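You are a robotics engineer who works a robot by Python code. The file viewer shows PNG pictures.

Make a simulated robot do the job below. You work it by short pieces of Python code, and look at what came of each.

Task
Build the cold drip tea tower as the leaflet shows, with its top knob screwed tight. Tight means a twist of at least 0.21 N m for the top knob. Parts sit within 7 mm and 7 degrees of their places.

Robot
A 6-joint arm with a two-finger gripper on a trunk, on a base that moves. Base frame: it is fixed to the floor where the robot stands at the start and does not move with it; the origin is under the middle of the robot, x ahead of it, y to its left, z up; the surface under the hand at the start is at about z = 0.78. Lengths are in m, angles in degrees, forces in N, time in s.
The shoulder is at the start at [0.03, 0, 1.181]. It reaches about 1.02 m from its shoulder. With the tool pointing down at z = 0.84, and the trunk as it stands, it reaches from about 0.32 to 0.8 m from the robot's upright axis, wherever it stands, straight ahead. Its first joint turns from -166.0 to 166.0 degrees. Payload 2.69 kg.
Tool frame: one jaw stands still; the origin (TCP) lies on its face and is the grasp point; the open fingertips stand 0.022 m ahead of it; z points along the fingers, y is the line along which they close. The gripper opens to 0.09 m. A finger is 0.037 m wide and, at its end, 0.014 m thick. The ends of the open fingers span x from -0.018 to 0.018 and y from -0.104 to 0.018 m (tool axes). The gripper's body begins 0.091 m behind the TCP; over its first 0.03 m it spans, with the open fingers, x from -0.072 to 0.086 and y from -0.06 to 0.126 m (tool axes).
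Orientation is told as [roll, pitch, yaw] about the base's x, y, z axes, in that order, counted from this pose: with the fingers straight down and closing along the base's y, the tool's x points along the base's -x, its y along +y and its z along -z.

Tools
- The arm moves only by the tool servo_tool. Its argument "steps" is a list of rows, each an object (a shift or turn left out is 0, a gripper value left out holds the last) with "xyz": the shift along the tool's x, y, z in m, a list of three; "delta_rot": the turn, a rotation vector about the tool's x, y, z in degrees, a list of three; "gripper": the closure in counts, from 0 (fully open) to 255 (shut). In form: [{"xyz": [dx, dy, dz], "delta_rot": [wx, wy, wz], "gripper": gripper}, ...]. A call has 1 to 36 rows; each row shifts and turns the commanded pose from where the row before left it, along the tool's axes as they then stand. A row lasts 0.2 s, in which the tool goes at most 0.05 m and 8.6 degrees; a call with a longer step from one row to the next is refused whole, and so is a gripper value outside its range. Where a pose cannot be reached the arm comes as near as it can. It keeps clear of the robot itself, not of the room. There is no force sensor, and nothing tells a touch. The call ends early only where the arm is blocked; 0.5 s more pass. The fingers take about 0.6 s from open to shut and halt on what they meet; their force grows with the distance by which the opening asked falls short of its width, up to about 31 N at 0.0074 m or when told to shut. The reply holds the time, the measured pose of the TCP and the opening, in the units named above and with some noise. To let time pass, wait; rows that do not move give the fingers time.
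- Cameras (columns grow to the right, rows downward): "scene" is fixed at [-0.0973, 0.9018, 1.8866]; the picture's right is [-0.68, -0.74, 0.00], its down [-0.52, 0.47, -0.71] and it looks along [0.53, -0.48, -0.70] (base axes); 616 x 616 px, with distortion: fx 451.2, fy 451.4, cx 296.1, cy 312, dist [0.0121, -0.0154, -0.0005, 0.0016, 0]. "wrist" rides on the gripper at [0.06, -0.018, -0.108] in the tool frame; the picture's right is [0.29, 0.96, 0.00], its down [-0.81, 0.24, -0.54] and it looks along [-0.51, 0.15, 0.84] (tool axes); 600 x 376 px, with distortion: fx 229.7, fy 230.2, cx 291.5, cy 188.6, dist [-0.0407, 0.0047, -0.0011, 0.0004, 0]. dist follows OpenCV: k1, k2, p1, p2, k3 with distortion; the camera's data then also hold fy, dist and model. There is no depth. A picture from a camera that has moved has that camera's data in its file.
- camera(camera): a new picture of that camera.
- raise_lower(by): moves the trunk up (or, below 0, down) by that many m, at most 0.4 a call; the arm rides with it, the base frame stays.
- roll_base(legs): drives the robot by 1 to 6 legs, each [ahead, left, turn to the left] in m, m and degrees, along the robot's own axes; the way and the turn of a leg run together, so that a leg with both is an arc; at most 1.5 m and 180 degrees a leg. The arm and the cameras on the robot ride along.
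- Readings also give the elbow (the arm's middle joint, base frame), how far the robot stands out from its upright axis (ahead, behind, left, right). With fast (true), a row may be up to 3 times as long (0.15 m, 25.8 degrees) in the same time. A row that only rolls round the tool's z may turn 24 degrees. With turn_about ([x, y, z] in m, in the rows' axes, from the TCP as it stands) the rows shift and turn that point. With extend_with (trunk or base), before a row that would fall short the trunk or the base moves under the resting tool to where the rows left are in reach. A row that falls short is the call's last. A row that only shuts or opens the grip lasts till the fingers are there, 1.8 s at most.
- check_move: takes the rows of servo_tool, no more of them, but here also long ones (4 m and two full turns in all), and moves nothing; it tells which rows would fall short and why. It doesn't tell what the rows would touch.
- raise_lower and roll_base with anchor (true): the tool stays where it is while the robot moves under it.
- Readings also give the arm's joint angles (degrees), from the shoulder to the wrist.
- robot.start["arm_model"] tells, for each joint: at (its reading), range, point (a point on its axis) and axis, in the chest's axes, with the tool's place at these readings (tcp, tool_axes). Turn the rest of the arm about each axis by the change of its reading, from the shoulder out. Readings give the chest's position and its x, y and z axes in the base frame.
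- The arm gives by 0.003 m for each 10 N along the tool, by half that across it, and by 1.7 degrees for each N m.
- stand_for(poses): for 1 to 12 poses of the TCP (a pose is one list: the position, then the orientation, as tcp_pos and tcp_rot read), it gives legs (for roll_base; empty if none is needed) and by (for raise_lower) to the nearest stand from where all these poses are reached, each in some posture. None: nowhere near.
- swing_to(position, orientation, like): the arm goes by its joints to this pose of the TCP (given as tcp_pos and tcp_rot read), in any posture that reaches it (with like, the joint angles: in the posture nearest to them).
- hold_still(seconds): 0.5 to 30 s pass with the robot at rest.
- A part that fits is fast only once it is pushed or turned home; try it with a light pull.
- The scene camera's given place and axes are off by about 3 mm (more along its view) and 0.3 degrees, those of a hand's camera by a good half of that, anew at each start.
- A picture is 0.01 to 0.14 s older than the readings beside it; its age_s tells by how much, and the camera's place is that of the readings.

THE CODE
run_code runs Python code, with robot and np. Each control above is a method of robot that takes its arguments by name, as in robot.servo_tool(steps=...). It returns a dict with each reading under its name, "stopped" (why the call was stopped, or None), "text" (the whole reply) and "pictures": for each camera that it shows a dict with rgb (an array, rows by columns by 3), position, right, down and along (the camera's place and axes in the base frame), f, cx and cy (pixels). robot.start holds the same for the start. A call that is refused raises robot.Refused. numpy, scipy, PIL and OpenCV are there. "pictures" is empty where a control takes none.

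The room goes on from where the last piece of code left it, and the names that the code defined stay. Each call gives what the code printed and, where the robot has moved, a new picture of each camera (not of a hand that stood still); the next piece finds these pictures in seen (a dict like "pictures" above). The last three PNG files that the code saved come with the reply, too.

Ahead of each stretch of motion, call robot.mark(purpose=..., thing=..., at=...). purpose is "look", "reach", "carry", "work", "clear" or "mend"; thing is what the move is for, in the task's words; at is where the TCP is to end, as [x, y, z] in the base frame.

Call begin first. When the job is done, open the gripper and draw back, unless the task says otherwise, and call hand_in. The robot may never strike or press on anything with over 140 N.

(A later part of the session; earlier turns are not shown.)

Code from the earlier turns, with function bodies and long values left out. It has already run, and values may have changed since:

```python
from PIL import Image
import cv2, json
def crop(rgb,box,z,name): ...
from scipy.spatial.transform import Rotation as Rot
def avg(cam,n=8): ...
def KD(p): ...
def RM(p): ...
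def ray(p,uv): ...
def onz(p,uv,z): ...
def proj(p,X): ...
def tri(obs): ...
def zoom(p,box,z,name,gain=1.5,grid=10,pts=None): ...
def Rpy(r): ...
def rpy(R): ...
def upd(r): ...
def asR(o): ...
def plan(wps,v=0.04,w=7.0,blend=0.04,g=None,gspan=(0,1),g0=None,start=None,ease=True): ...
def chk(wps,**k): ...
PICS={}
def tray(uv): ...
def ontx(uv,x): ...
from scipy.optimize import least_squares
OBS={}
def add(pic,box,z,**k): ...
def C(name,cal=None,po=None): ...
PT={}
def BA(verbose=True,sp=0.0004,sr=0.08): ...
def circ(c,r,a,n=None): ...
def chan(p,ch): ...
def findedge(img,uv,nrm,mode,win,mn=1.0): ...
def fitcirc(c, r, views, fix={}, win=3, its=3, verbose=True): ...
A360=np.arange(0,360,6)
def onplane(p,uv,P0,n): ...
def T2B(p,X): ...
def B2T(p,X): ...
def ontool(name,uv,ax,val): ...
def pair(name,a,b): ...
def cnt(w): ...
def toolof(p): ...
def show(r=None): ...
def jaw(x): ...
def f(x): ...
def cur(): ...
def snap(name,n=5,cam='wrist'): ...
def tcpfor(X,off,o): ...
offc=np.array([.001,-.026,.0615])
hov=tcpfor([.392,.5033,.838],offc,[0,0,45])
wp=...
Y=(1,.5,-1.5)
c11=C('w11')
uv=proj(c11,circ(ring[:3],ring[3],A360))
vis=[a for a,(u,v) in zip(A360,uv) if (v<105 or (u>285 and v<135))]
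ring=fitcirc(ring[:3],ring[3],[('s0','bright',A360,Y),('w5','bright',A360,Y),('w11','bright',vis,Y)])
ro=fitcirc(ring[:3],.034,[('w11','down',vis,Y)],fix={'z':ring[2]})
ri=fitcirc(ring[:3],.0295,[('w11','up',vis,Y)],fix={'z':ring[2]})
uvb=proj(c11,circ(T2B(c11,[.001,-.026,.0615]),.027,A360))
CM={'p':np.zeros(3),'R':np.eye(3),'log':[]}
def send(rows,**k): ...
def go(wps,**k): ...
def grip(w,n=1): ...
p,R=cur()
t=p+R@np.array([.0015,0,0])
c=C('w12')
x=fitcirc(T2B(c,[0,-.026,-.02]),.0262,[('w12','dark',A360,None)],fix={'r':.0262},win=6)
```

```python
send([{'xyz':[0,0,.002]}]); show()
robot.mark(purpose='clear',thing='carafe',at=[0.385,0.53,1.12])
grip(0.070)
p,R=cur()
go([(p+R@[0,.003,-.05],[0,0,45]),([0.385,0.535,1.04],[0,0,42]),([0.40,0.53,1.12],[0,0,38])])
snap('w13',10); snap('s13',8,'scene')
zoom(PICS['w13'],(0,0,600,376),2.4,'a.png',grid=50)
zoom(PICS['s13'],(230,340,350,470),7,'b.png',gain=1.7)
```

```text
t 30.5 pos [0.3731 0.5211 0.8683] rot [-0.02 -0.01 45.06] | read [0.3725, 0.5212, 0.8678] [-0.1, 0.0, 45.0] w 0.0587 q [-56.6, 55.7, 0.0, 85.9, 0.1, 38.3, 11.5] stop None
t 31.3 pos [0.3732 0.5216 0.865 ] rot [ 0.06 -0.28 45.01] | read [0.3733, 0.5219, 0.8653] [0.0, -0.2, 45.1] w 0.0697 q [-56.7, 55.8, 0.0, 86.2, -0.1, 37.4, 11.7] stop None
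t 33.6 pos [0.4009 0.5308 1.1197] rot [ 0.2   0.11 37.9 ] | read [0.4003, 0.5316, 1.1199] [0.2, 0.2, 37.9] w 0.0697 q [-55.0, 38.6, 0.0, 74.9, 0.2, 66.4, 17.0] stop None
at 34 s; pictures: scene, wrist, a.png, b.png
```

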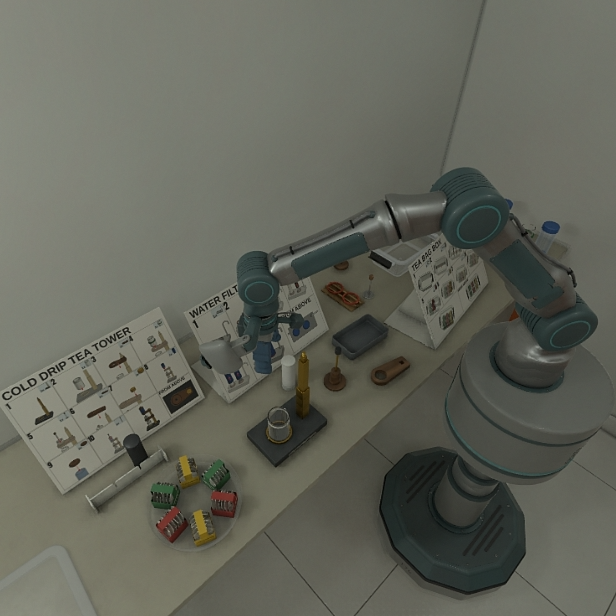

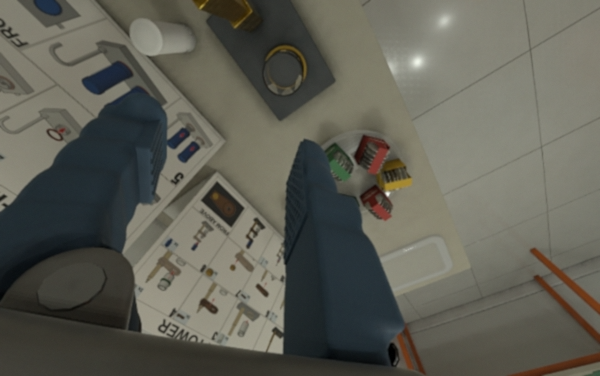

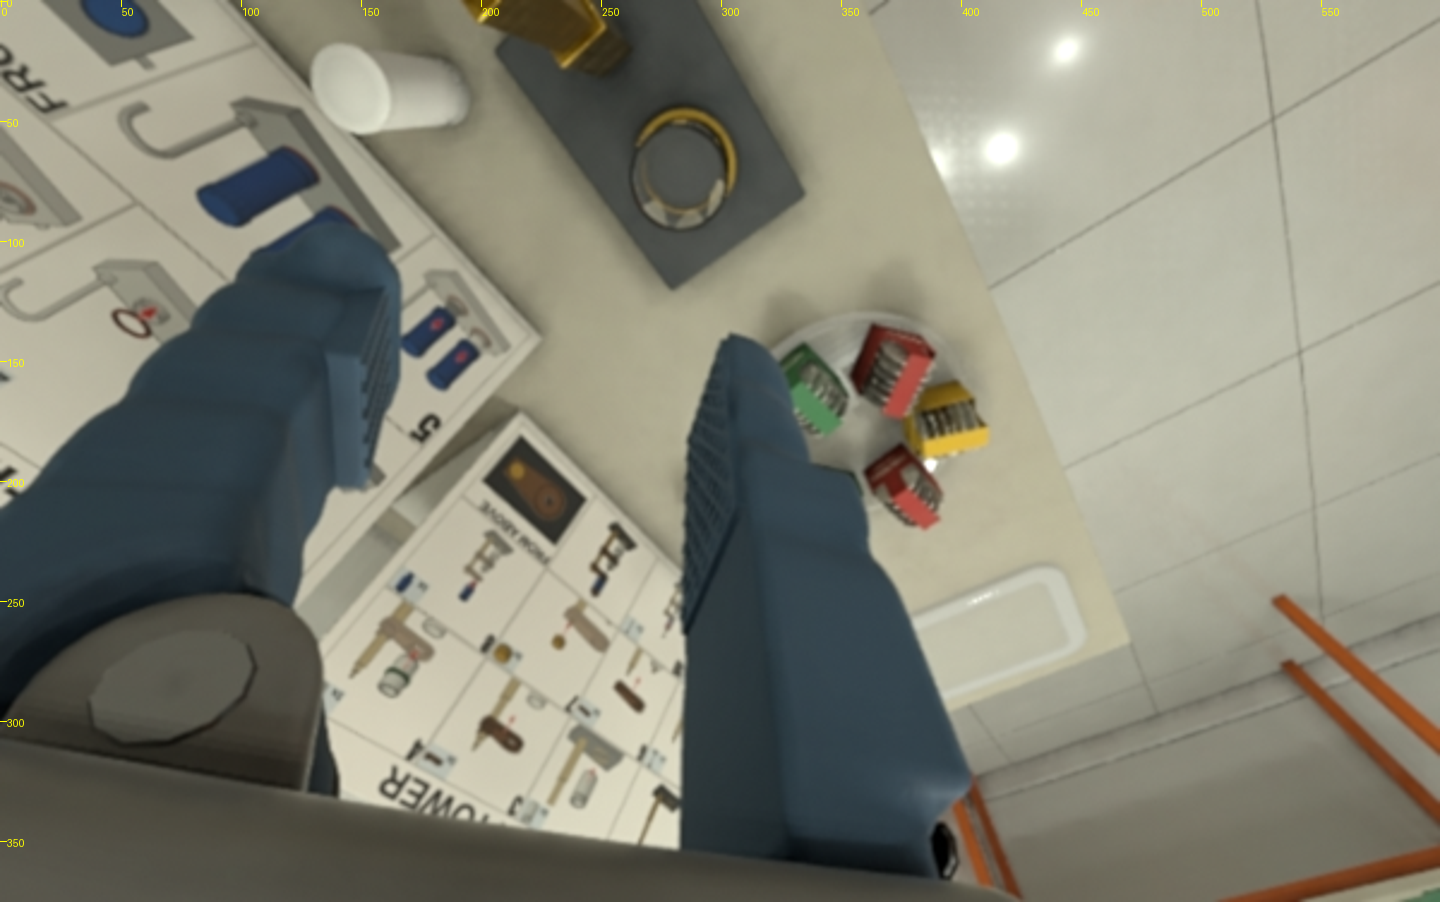

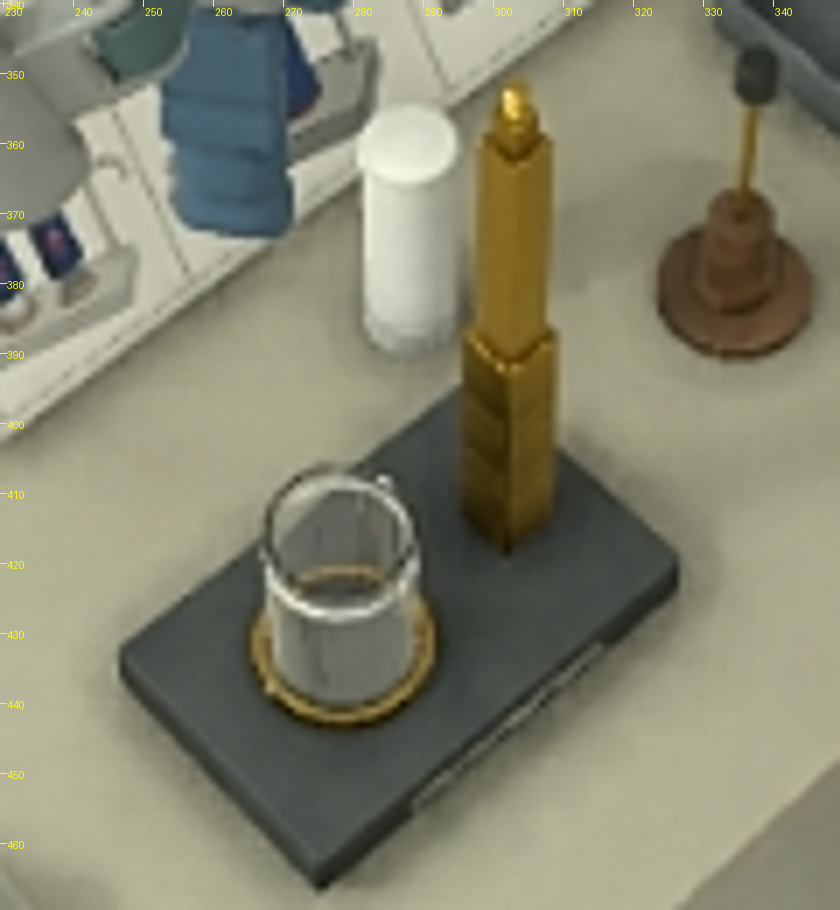

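```python
add('w13',(0,0),2.4,bB=(806,194),bC=(672,290),bD=(495,52),white=(350,88),lBR=(520,410))
add('w5',(0,0),2.4,lBR=(575,402),lTR=(330,649))
add('s0',(0,295),5,lBR=(1026,513),lTR=(796,59))
BA(verbose=['bA','bB','bC','bD','ptop','lBR','lTR'],sp=0.0009,sr=0.12)
BR,TR=PT['lBR'],PT['lTR']; BL=onz(C('s0'),(62.3,494.3),BR[2]); print(BL)
def rect(name,u0,u1,v0,v1,W):
    L=np.linalg.norm(BR-BL);Hh=np.linalg.norm(TR-BR); Hn=int(W*(v1-v0)*Hh/((u1-u0)*L))
    U,V=np.meshgrid(np.linspace(u0,u1,W),np.linspace(v1,v0,Hn))
    X=BL+U[...,None]*(BR-BL)+V[...,None]*(TR-BR)
    uv=proj(C(name),X.reshape(-1,3)).reshape(Hn,W,2).astype('float32')
    a=PICS[name]['rgb'].astype('float32'); a=a+1.0*(a-cv2.GaussianBlur(a,(0,0),1.0)) if PICS[name]['cam']=='wrist' else a
    return cv2.remap(a,uv[...,0],uv[...,1],cv2.INTER_LANCZOS4)
a=rect('w13',.22,1,0,.92,1300); Image.fromarray(np.clip(a*1.6,0,255).astype('uint8')).save('a.png')
a=rect('s0',.22,1,0,.92,1300); Image.fromarray(np.clip(a*1.8,0,255).astype('uint8')).save('b.png')
```

```text
wrist [ 0.9 -1.4 -2.1] [ 0.47 -0.01 -0.05] sd [1.  1.5 2. ] [0.14 0.11 0.09]
scene [-0.5  3.   2.7] [ 0.21 -0.52 -0.09] sd [2.9 3.5 3.1] [0.15 0.12 0.13]
bA [0.3336 0.3805 0.8066] {'w1': [0.0, 0.1], 's0': [-0.1, 0.1], 'w5': [-0.0, -0.1]}
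bB [0.3329 0.5689 0.8034] {'w1': [0.0, -0.1], 's0': [-0.4, -0.4], 'w5': [0.3, -0.0], 'w11': [-0.1, -0.3], 'w13': [0.4, 0.4]}
bC [0.4504 0.567  0.8057] {'w1': [-0.2, 0.1], 's0': [-0.3, -0.4], 'w13': [0.4, -0.2]}
bD [0.4511 0.3807 0.8045] {'w5': [-0.4, -0.4], 'w1': [0.3, -0.1], 'w13': [0.2, 0.2]}
ptop [0.3912 0.4185 1.0718] {'w5': [-0.1, 0.1], 's0': [0.4, 0.0]}
lBR [0.6362 0.5767 0.7833] {'w13': [-0.6, -0.2], 'w5': [0.7, -0.0], 's0': [-0.6, -0.0]}
lTR [0.7704 0.5824 1.0514] {'w5': [-0.4, 0.3], 's0': [0.3, 1.8]}
w0 [0.1 0.7 1. ] [-0.01 -0.06 -0.02]
w1 [ 0.1 -0.6 -0.5] [ 0.06 -0.01  0.04]
w11 [-0.  -1.1 -0.5] [-0.03 -0.01  0.01]
w13 [-0.2  0.5  0.3] [ 0.05  0.02 -0.06]
w2 [0.2 0.2 0.1] [-0.01  0.01 -0.04]
w3 [-0.5  0.1  0.3] [ 0.05 -0.02 -0.02]
w4 [ 0.6 -0.1 -1.1] [-0.02 -0.05  0.05]
w5 [-0.2  0.1  0.7] [0.02 0.03 0.02]
[0.6361 0.9961 0.7833]
at 34 s; pictures: a.png, b.png
```

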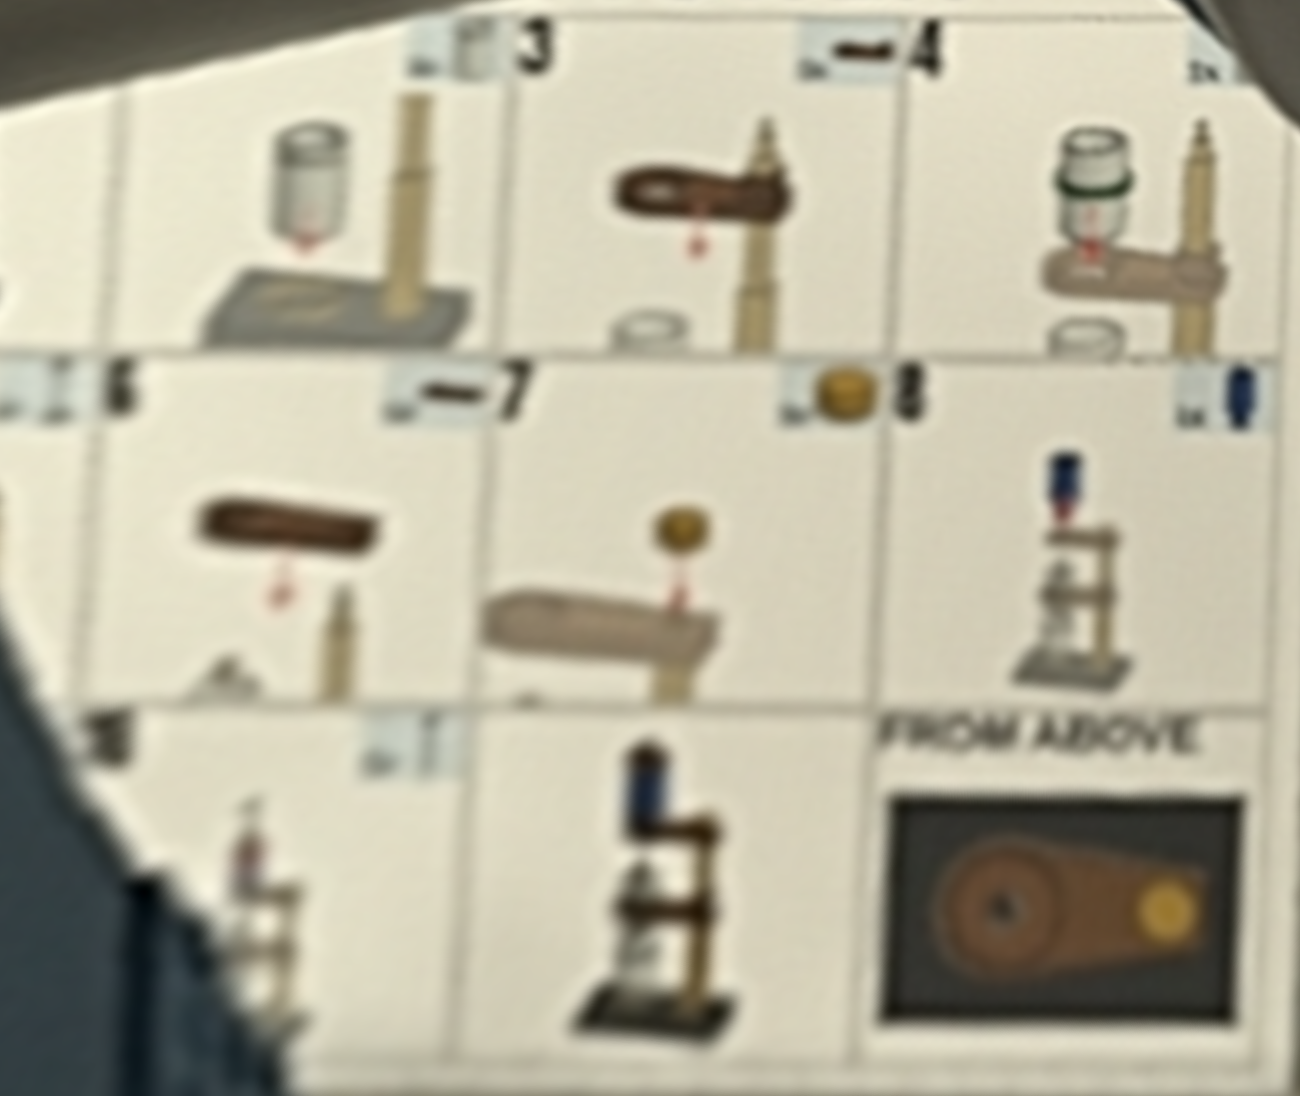

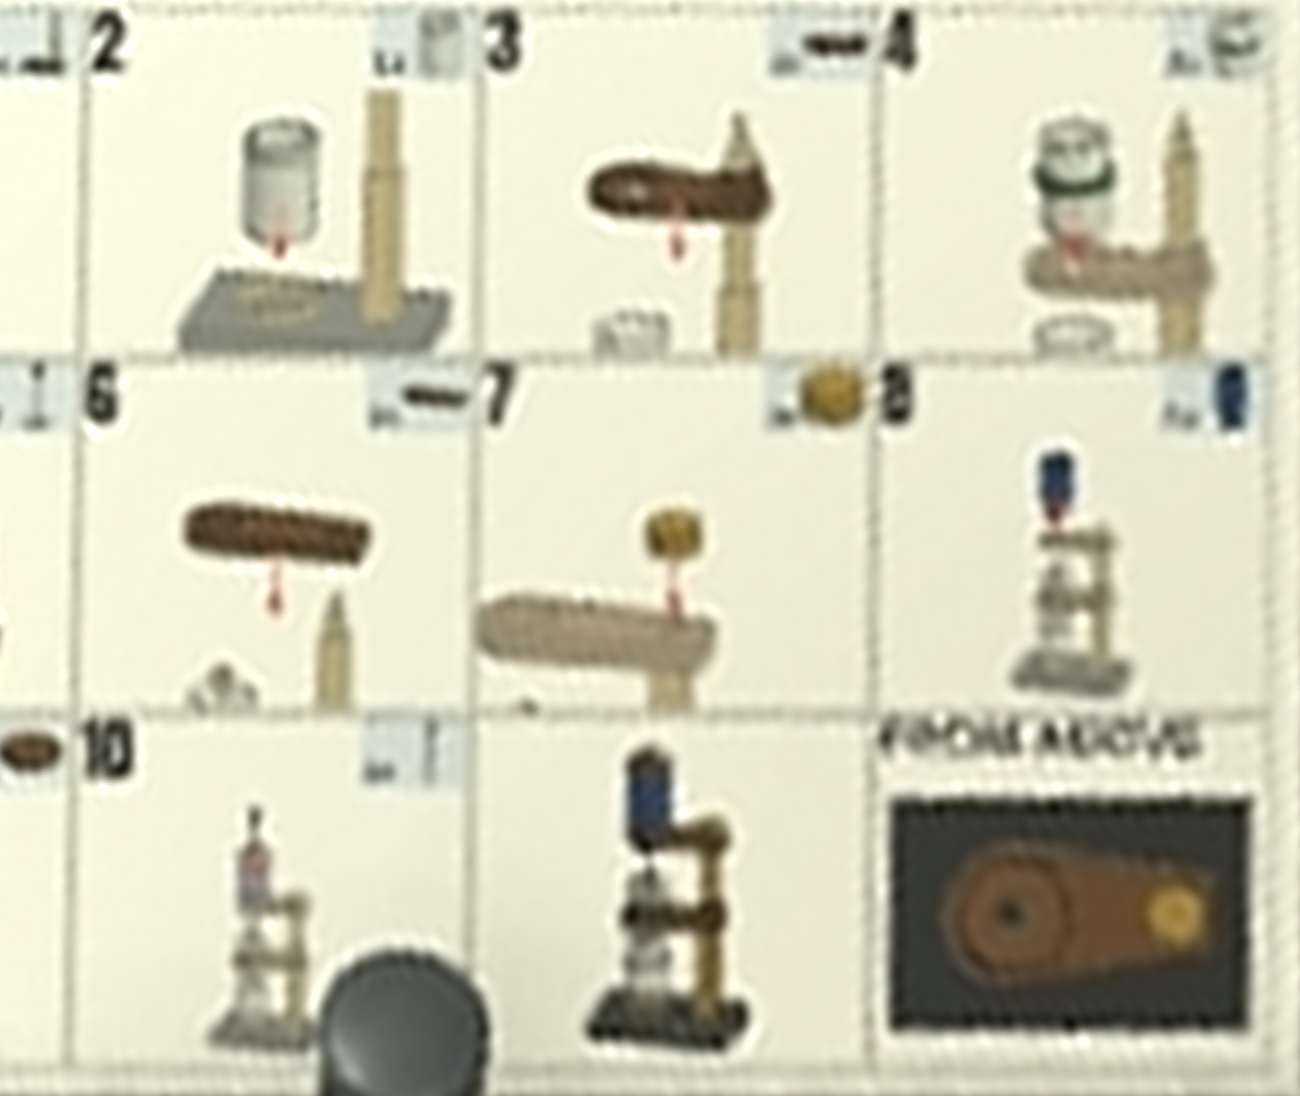

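```python
def fitcmd(v=True):
    L=CM['log']; p0,R0=L[0][2],L[0][3]
    def f(x):
        R=Rot.from_rotvec(x[3:]).as_matrix()@R0; r=[]
        for p,Rc,pm,Rm,_ in L: r+=[(p0+x[:3]+R@p-pm)/.0012,Rot.from_matrix(R@Rc@Rm.T).as_rotvec(degrees=True)/.25]
        return np.concatenate(r)
    S=least_squares(f,np.zeros(6),x_scale=1e-3,loss='soft_l1'); x=S.x; R=Rot.from_rotvec(x[3:]).as_matrix()@R0
    if v:
        for e in S.fun.reshape(-1,6)[-v if v is not True else 0:]: print((-e[:3]*1.2).round(1),(-e[3:]*.25).round(2))
    return p0+x[:3]+R@CM['p'],R@CM['R']
print(fitcmd())
s0=C('s0'); print('round',onz(s0,(519.7,264.3),.80),'sq',PT['sq2'],'housing',onz(s0,(537.5,253),.79),onz(s0,(549.5,225),.93),'basket',onz(s0,(525,233),.83))
robot.mark(purpose='reach',thing='lower shelf',at=[0.34,-0.64,0.80])
wp=[([0.44,0.42,1.16],[0,0,36]),([0.50,0.05,1.16],[0,0,32]),([0.42,-0.35,1.14],[0,0,30]),([0.35,-0.60,1.07],[0,0,30]),([0.345,-0.62,1.0],[0,0,30])]
chk(wp,v=0.046)
go(wp,v=0.046,blend=.06)
snap('w14'); snap('s14',6,'scene')
zoom(PICS['w14'],(0,0,600,376),2.4,'a.png',grid=50)
print(fitcmd())
```

```text
[-0.2  1.7 -3. ] [-0.12 -0.   -0.03]
[-0.1 -0.6  1. ] [-0.01  0.06  0.15]
[-0.  -0.6  3. ] [-0.12 -0.02  0.03]
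[ 0.1 -0.1 -0.3] [ 0.13 -0.16 -0.02]
[ 0.2  0.2 -0.5] [ 0.22  0.05 -0.12]
(array([0.4006, 0.5307, 1.1202]), array([[-0.7878, -0.6159, -0.0028],
       [-0.6159,  0.7878, -0.0023],
       [ 0.0036, -0.0001, -1.    ]]))
round [ 0.3108 -0.6517  0.8   ] sq [ 0.3903 -0.6372  0.826 ] housing [ 0.3019 -0.7848  0.79  ] [ 0.3016 -0.7656  0.93  ] basket [ 0.384  -0.8128  0.83  ]
29 every row is in reach
t 40.1 pos [ 0.3431 -0.6241  1.0049] rot [-0.18 -0.16 29.98] | read [0.3433, -0.6244, 1.0044] [-0.2, -0.1, 30.0] w 0.0697 q [63.4, 52.9, 0.0, 66.6, 0.2, 60.2, -93.5] stop None
[-0.1  2.  -3.1] [-0.13  0.03  0.12]
[ 0.1 -0.4  0.9] [-0.02  0.09  0.3 ]
[ 0.1 -0.3  2.9] [-0.13  0.01  0.18]
[ 0.2  0.2 -0.4] [ 0.12 -0.13  0.13]
[ 0.5  0.6 -0.6] [0.21 0.09 0.03]
[-1.  -3.1  0.1] [ 0.14 -0.14  0.01]
(array([ 0.344 , -0.621 ,  1.0047]), array([[-0.8663, -0.4995,  0.0015],
       [-0.4995,  0.8663, -0.0037],
       [ 0.0005, -0.0039, -1.    ]]))
at 40 s; pictures: scene, wrist, a.png
```

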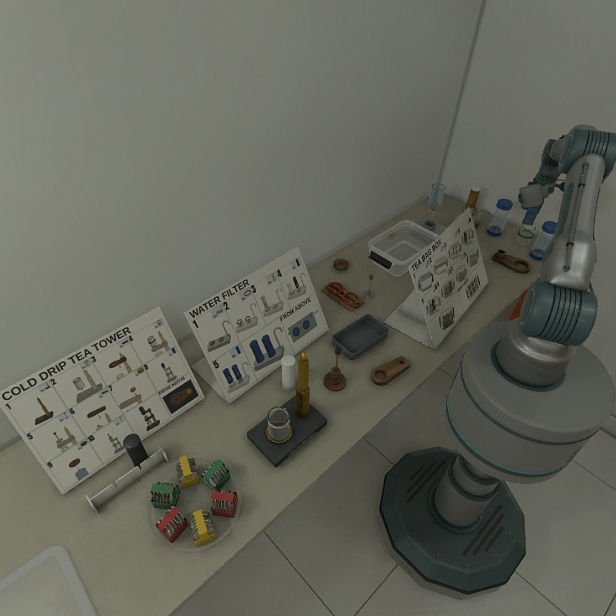

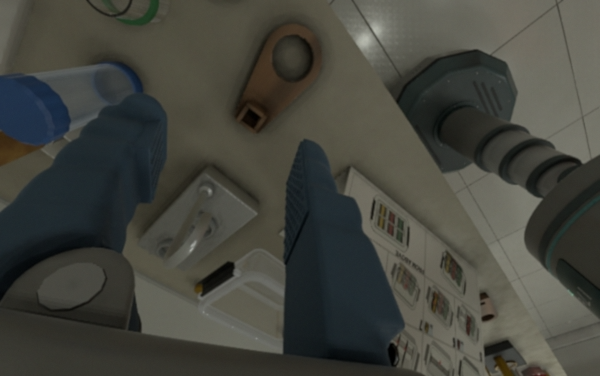

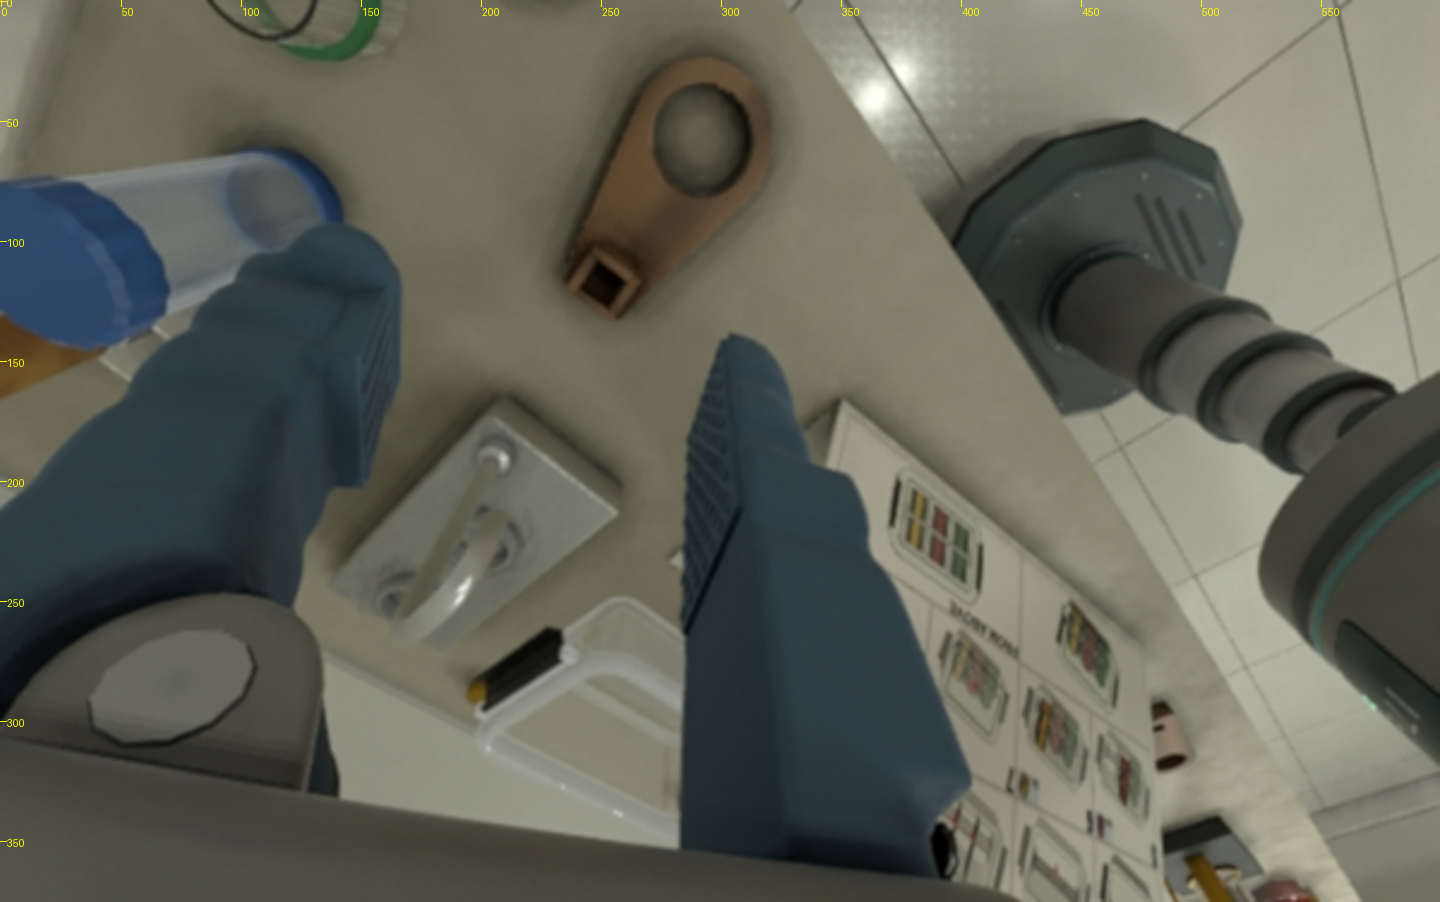

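```python
zoom(PICS['w14'],(220,10,340,145),9,'a.png',gain=2.2,grid=10)
zoom(PICS['w0'],(0,0,110,100),9,'b.png',gain=2.2,grid=10)
zoom(PICS['s0'],(485,240,540,280),18,'c.png',gain=2.2,grid=5)
```

```text
at 40 s; pictures: a.png, b.png, c.png
```

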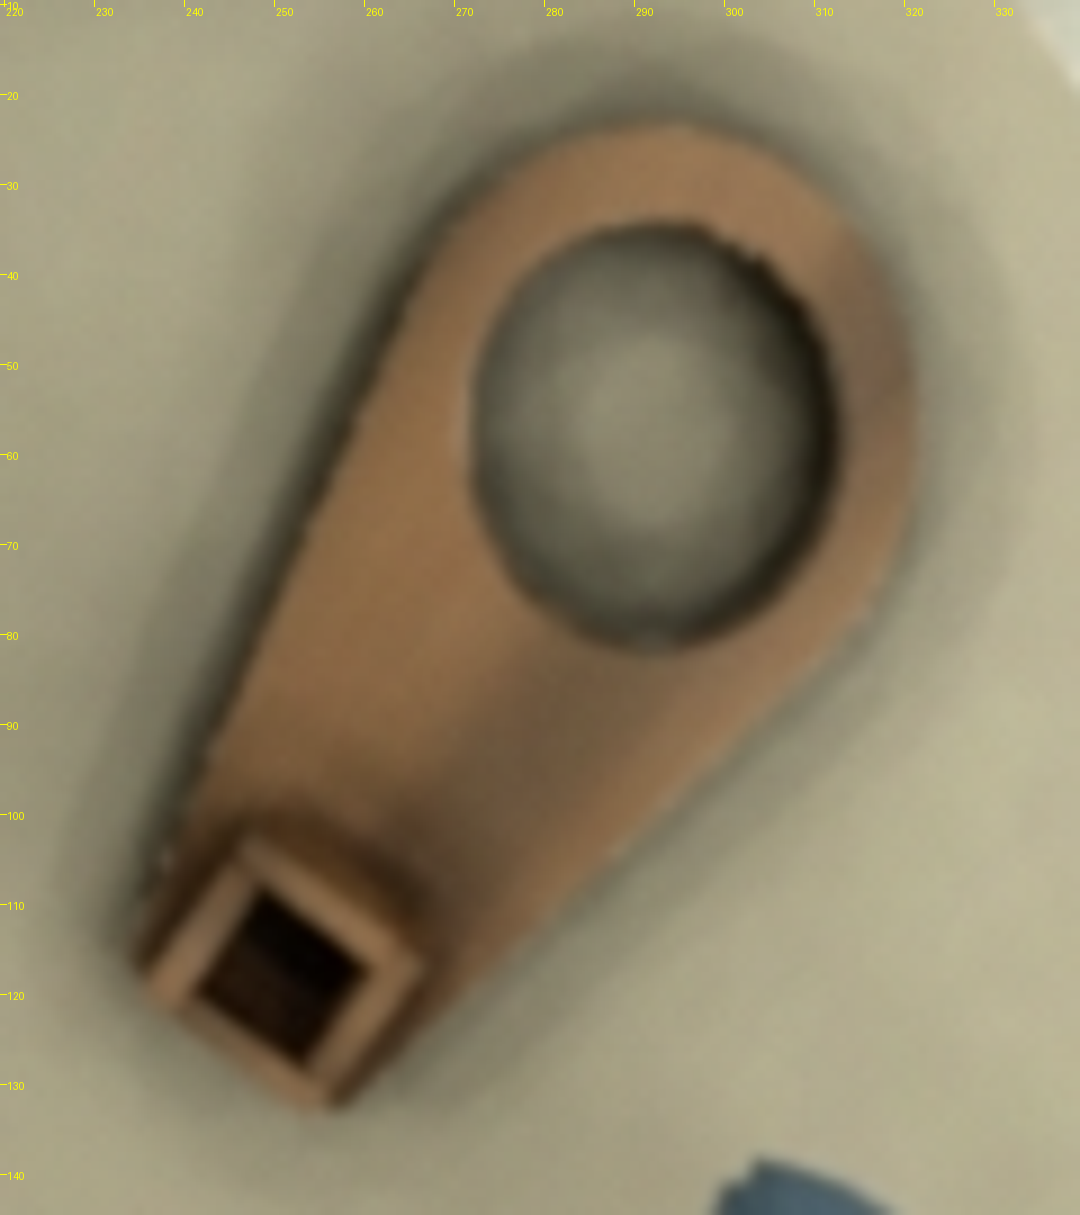

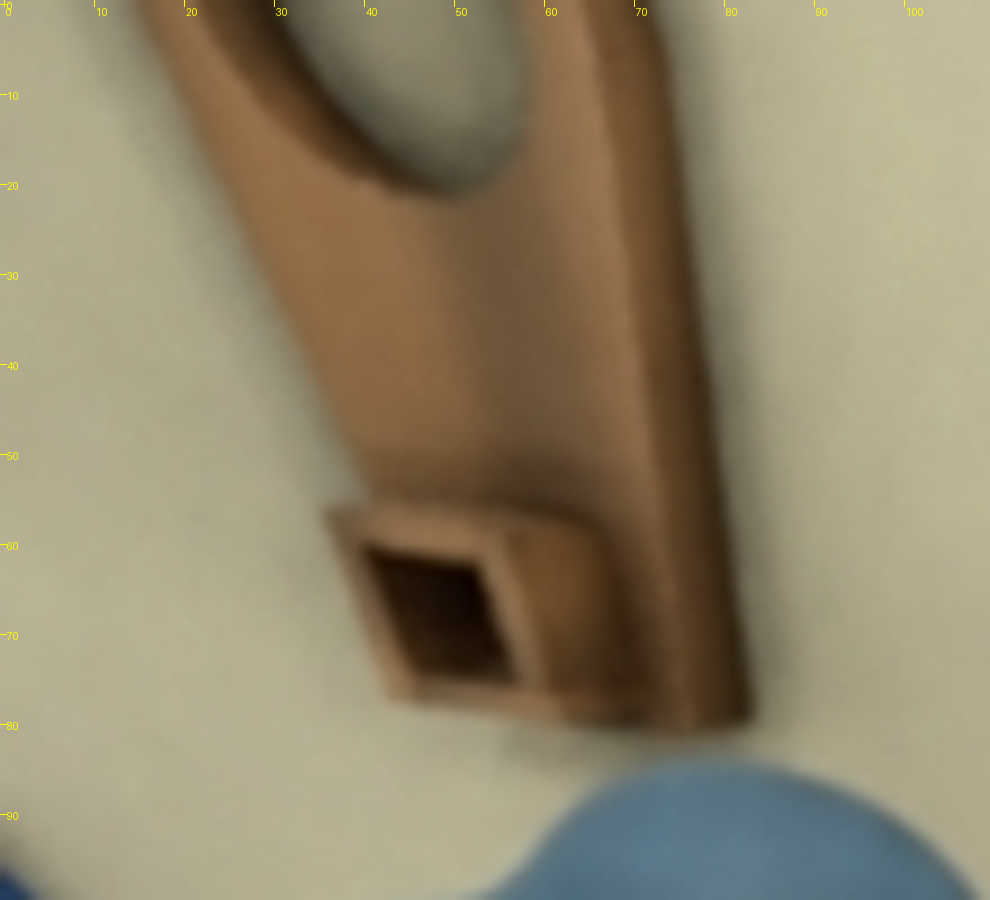

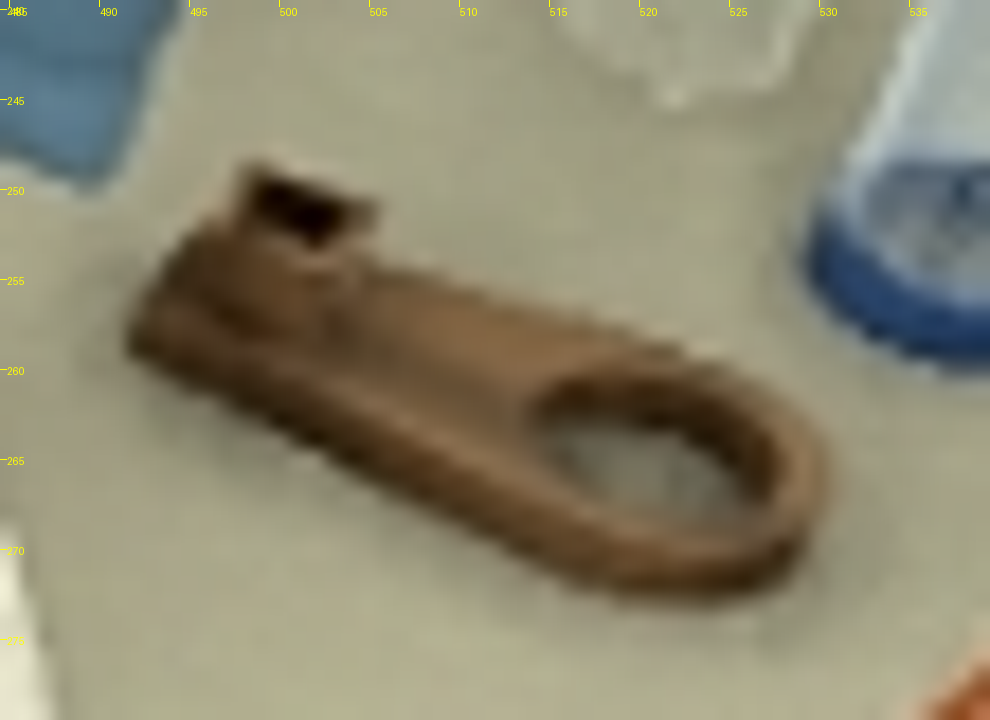

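```python
add('w14',(220,10),9,q1=(259,884),q2=(372,972),q3=(304,1071),q4=(192,988),sq2=(282,979))
add('w0',(0,0),9,q1=(360,543),q2=(476,565),q3=(520,685),q4=(412,679),sq2=(442,618))
add('s0',(485,240),18,sq2=(300,210))
add('w14',(0,0),2.4,tbBR=(841,399),sq1=(1163,723),hole1=(1170,761))
add('w0',(0,0),2.2,tbBR=(368,139))
BA(verbose=['q1','q2','q3','q4','sq2','tbBR','sq1','hole1'],sp=0.0009,sr=0.12)
c=C('w14')
def px(box,z,L): return np.array(box)+np.array(L,float)/z-.5
RB=(1,-.4,-.6)
h=fitcirc([.311,-.652,.799],.025,[('w14','up',A360,RB),('w0','up',np.arange(-40,60,6),RB)])
for z in(.797,.80):
  print(z,'left edge',onz(c,px((220,10),9,[(142,960),(250,660),(412,300)]),z)[:,:2].tolist(),'right edge',onz(c,px((220,10),9,[(345,1107),(620,850),(820,660)]),z)[:,:2].tolist())
o=fitcirc(h[:3],.036,[('w14','down',np.arange(110,270,6),RB)],fix={'z':h[2]})
print('sleeve outer',onz(c,px((220,10),9,[(248,836),(424,966),(318,1114),(145,995)]),PT['sq2'][2]))
print('w0 side',[ (z,onz(C('w0'),px((0,0),9,[(690,730),(755,720)]),z)) for z in (.781,.80)])
```

```text
wrist [ 0.8 -1.5 -2.3] [ 0.48  0.04 -0.07] sd [1.  1.5 2. ] [0.13 0.1  0.09]
scene [1.2 2.4 3.5] [ 0.24 -0.44 -0.1 ] sd [2.7 3.4 3.1] [0.14 0.11 0.12]
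sq1 [0.3229 0.0618 0.7978] {'w2': [0.1, 0.1], 's0': [0.4, 0.3], 'w0': [0.1, -0.5], 'w3': [-0.1, -0.1], 'w14': [-1.1, 1.4]}
hole1 [0.337  0.1454 0.7973] {'w2': [0.1, 0.1], 's0': [0.0, -0.3], 'w0': [0.1, 0.4], 'w3': [-0.1, -0.2], 'w14': [0.4, -0.6]}
sq2 [ 0.3941 -0.6458  0.8177] {'s0': [-0.4, 0.1], 'w0': [-0.1, -0.1], 'w14': [0.0, 0.0]}
q1 [ 0.3861 -0.6569  0.8177] {'w14': [0.2, -0.2], 'w0': [-0.1, 0.3]}
q2 [ 0.3839 -0.6376  0.8181] {'w14': [0.0, -0.0], 'w0': [-0.0, 0.0]}
q3 [ 0.4018 -0.6347  0.8179] {'w14': [0.0, -0.0], 'w0': [-0.0, 0.1]}
q4 [ 0.4054 -0.6539  0.8166] {'w14': [-0.3, 0.3], 'w0': [0.1, -0.5]}
tbBR [ 0.3459 -0.4849  0.7876] {'w14': [0.2, -0.2], 'w0': [-0.1, 0.3]}
w0 [-0.1  0.6  1.4] [-0.02 -0.06 -0.01]
w1 [ 0.1 -0.4 -0.5] [ 0.06 -0.01  0.07]
w11 [ 0.  -1.1 -0.5] [-0.03 -0.01  0.01]
w13 [-0.2  0.6  0.2] [ 0.06  0.02 -0.05]
w14 [ 0.   0.1 -0. ] [ 0.01 -0.   -0.12]
w2 [0.2 0.2 0. ] [-0.01  0.01 -0.02]
w3 [-0.5  0.1  0.2] [ 0.06 -0.03 -0.  ]
w4 [ 0.7 -0.2 -1.2] [-0.02 -0.06  0.05]
w5 [-0.3  0.1  0.7] [0.02 0.03 0.03]
circle [ 0.3099 -0.6573  0.7961  0.0256] rms 0.19 n [60, 14]
0.797 left edge [[0.41424301037066447, -0.66092764960073], [0.37000253616166856, -0.6772973937497427], [0.3212674042924623, -0.6914686125558601]] right edge [[0.4090001802829458, -0.6238671493283727], [0.35013212917005604, -0.6221448034983451], [0.3114354279361736, -0.6214525566817094]]
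0.8 left edge [[0.4131342885326702, -0.6610174754752457], [0.3693121078026721, -0.6772324437690529], [0.3210377663798495, -0.6912696737669118]] right edge [[0.4079410293791786, -0.6243073820615285], [0.3496295754172485, -0.6226013210033565], [0.31129875131452867, -0.6219156193771699]]
circle [ 0.3098 -0.6573  0.7961  0.0357] rms 0.12 n [27]
sleeve outer [[ 0.3826 -0.6622  0.8177]
 [ 0.378  -0.6331  0.8177]
 [ 0.4054 -0.629   0.8177]
 [ 0.4102 -0.6581  0.8177]]
w0 side [(0.781, array([[ 0.4151, -0.6371,  0.781 ],
       [ 0.4099, -0.6246,  0.781 ]])), (0.8, array([[ 0.4081, -0.6216,  0.8   ],
       [ 0.4032, -0.6097,  0.8   ]]))]
at 40 s; pictures: none, as the robot has not moved
```

```python
pairs={'s0':'w0','s1':'w1','s2':'w2','s3':'w3','s5':'w5','s11':'w11','s13':'w13','s14':'w14'}
ims=[]
for sn,wn in pairs.items():
    w=PICS[wn]; c=C(sn); u,v=proj(c,T2B(w,[0,0.03,-.11])); D=np.linalg.norm(T2B(w,[0,0,-.11])-c['position']); hw=int(0.2*451/D)
    G=[[0,y,z] for y in(0,.05,.1,.15,.2) for z in(-.05,-.091,-.15,-.2)]+[[0,0,0],[-.072,0,-.091],[.086,-.018,-.091],[.06,-.018,-.108],[0,0,-.238]]
    im=zoom(c,(int(u)-hw,int(v)-hw,int(u)+hw,int(v)+hw),230/hw,'tmp.png',gain=1.8,grid=0,pts=proj(c,T2B(w,G))); ims.append(im.resize((460,460)))
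M=Image.new('RGB',(460*4,920))
for i,im in enumerate(ims): M.paste(im,(460*(i%4),460*(i//4)))
M.save('a.png')
c=C('s0'); P0=np.array([.3915,.4185])
pts=[[P0[0]-h,P0[1]+h,z] for h,zs in((.0125,(.805,.92,.93)),(.009,(1.03,1.04,1.05))) for z in zs]+[[*P0,z] for z in(1.06,1.072)]
zoom(c,(285,345,320,425),14,'b.png',gain=2,pts=proj(c,np.array(pts)),grid=5)
```

```text
at 40 s; pictures: tmp.png, a.png, b.png
```

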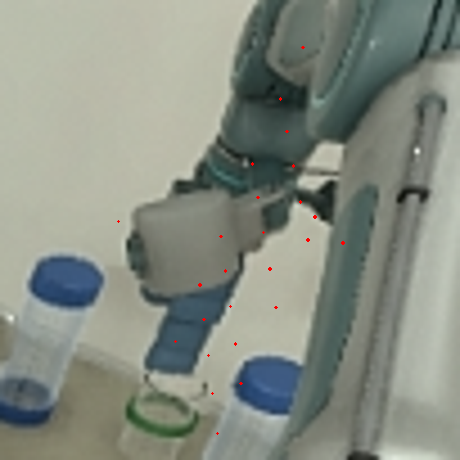

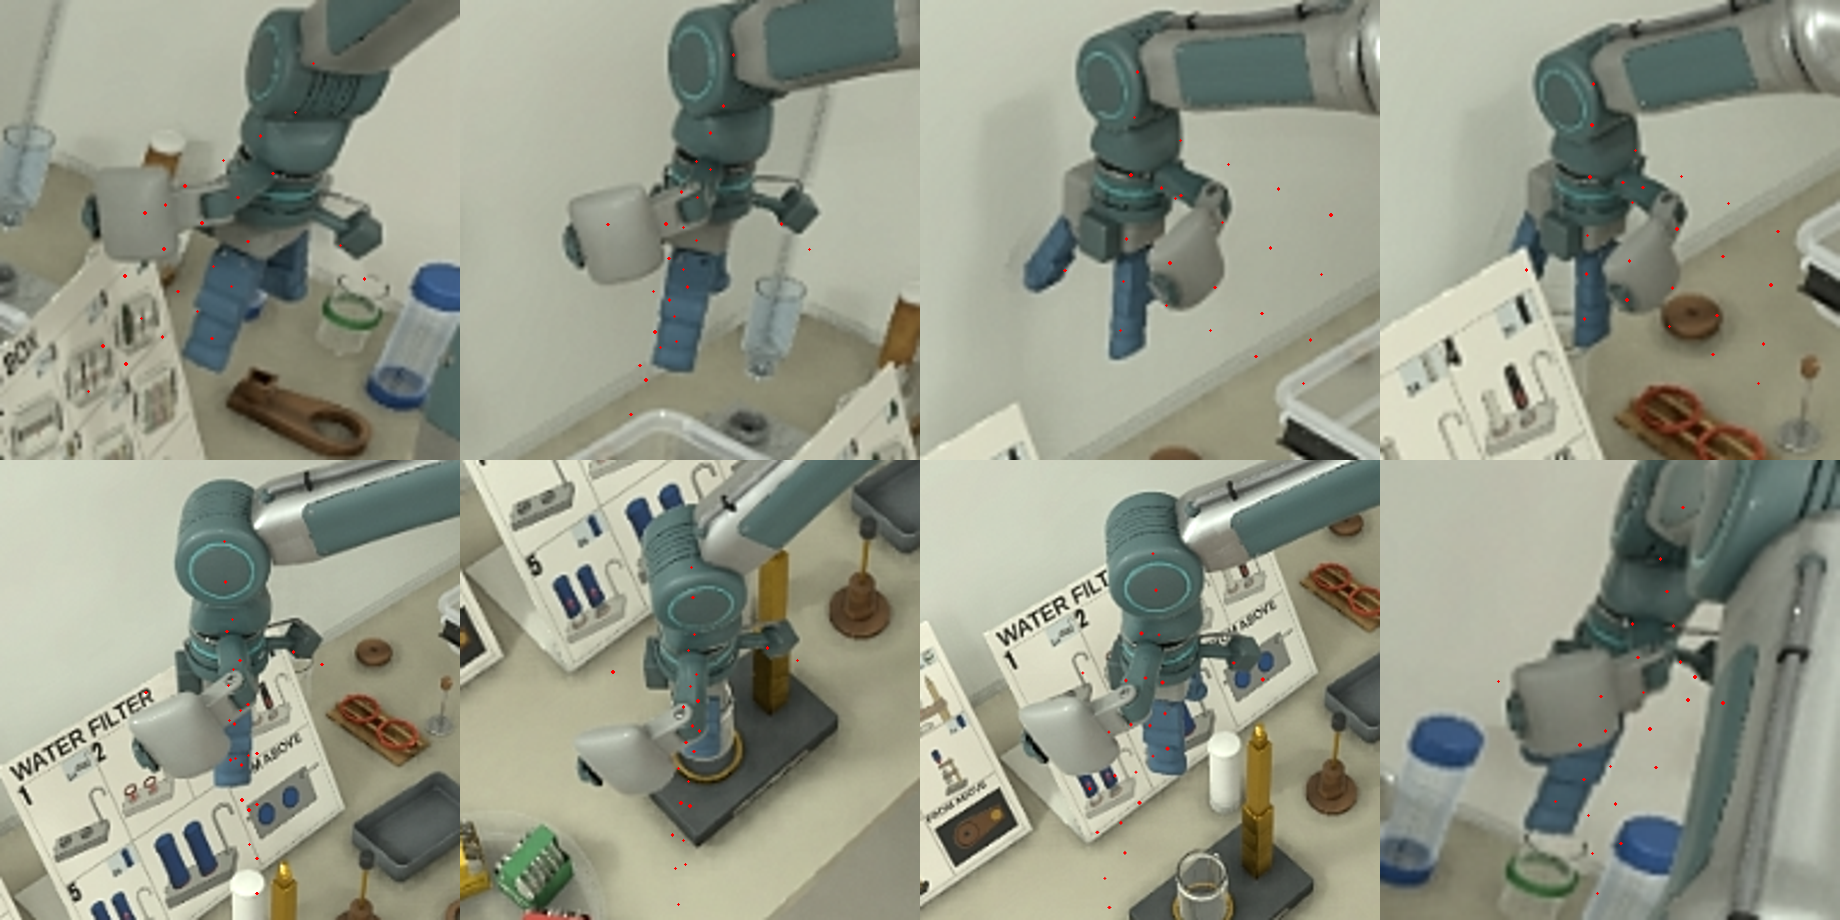

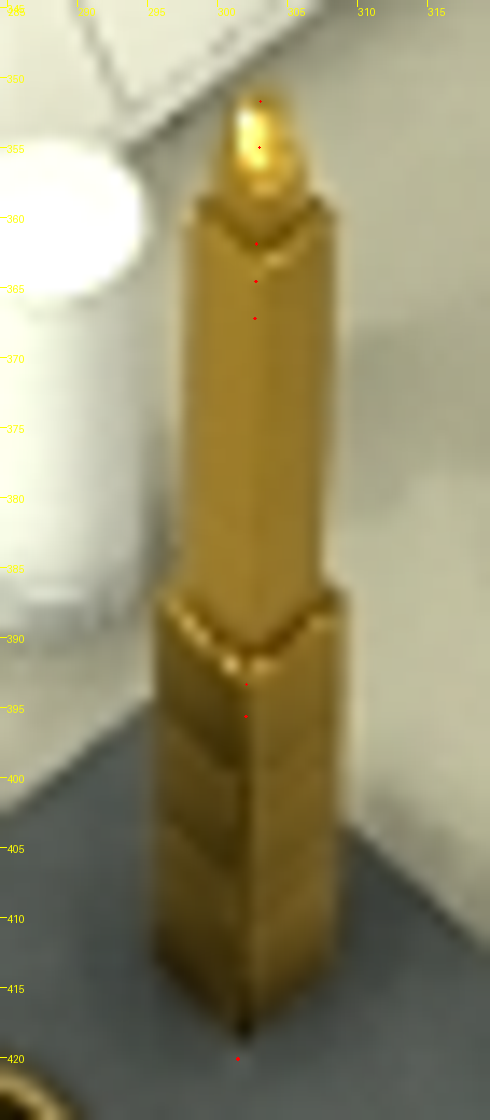

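```python
keys=list(pairs)
def tcam(sn):
    w=PICS[pairs[sn]]; c=dict(C(sn)); c['position']=B2T(w,c['position'])
    for k in('right','down','along'): c[k]=c[k]@w['tR']
    return c
def mos(X,Y):
    i=int(X//460)+4*int(Y//460); sn=keys[i]; w=PICS[pairs[sn]]; c=C(sn); u,v=proj(c,T2B(w,[0,0.03,-.11])); D=np.linalg.norm(T2B(w,[0,0,-.11])-c['position']); hw=int(0.2*451/D)
    return tcam(sn),np.array([int(u)-hw+(X%460)*hw/230-.5,int(v)-hw+(Y%460)*hw/230-.5])
for n,L in dict(bolt=[(1215,192),(1668,203),(232,681),(681,714),(1126,695)],lens=[(90,215),(572,245),(1170,292),(1615,293),(145,755),(587,772),(1038,755),(1515,712)],body=[(135,212),(617,235),(1190,265),(1643,270),(180,735),(630,760),(1075,735),(1568,705)],cam=[(362,235),(797,212),(300,640),(778,638),(1242,655)],box=[(1097,238),(1560,238),(187,665),(655,665)]).items():
    X,e=tri([mos(*a) for a in L]); print(n,X,np.abs(e).max())
# post shoulders from w5 and s0
add('w5',(270,15),9,lo_a=(606,384),lo_b=(443,434),lo_c=(485,612),up_a=(767,487),up_b=(593,540),up_c=(632,716))
add('s0',(285,345),14,lo_a=(344,592),lo_c=(153,597),up_a=(338,210),up_c=(183,218))
for n in('lo_a','lo_c','up_a','up_c'): print(n,tri([(C(k),uv) for k,uv in OBS[n].items()]))
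zoom(PICS['w14'],(120,150,300,290),7,'a.png',gain=2)
zoom(PICS['s14'],(410,180,570,290),8,'b.png',gain=2)
```

```text
bolt [-0.004   0.0916 -0.1739] 0.8
lens [-0.076   0.1149 -0.1275] 4.3
body [-0.0456  0.1083 -0.1378] 1.4
cam [ 0.0685 -0.0219 -0.1178] 1.1
box [-0.0355  0.0004 -0.109 ] 3.5
lo_a (array([0.38  , 0.4055, 0.9333]), [array([-0. ,  0.1]), array([0., 0.])])
lo_c (array([0.4047, 0.4307, 0.9304]), [array([ 0.1, -0.2]), array([-0.1, -0. ])])
up_a (array([0.3821, 0.4088, 1.0438]), [array([ 0.1, -0.1]), array([-0.,  0.])])
up_c (array([0.4004, 0.4276, 1.0408]), [array([-0. ,  0.1]), array([0., 0.])])
at 40 s; pictures: a.png, b.png
```

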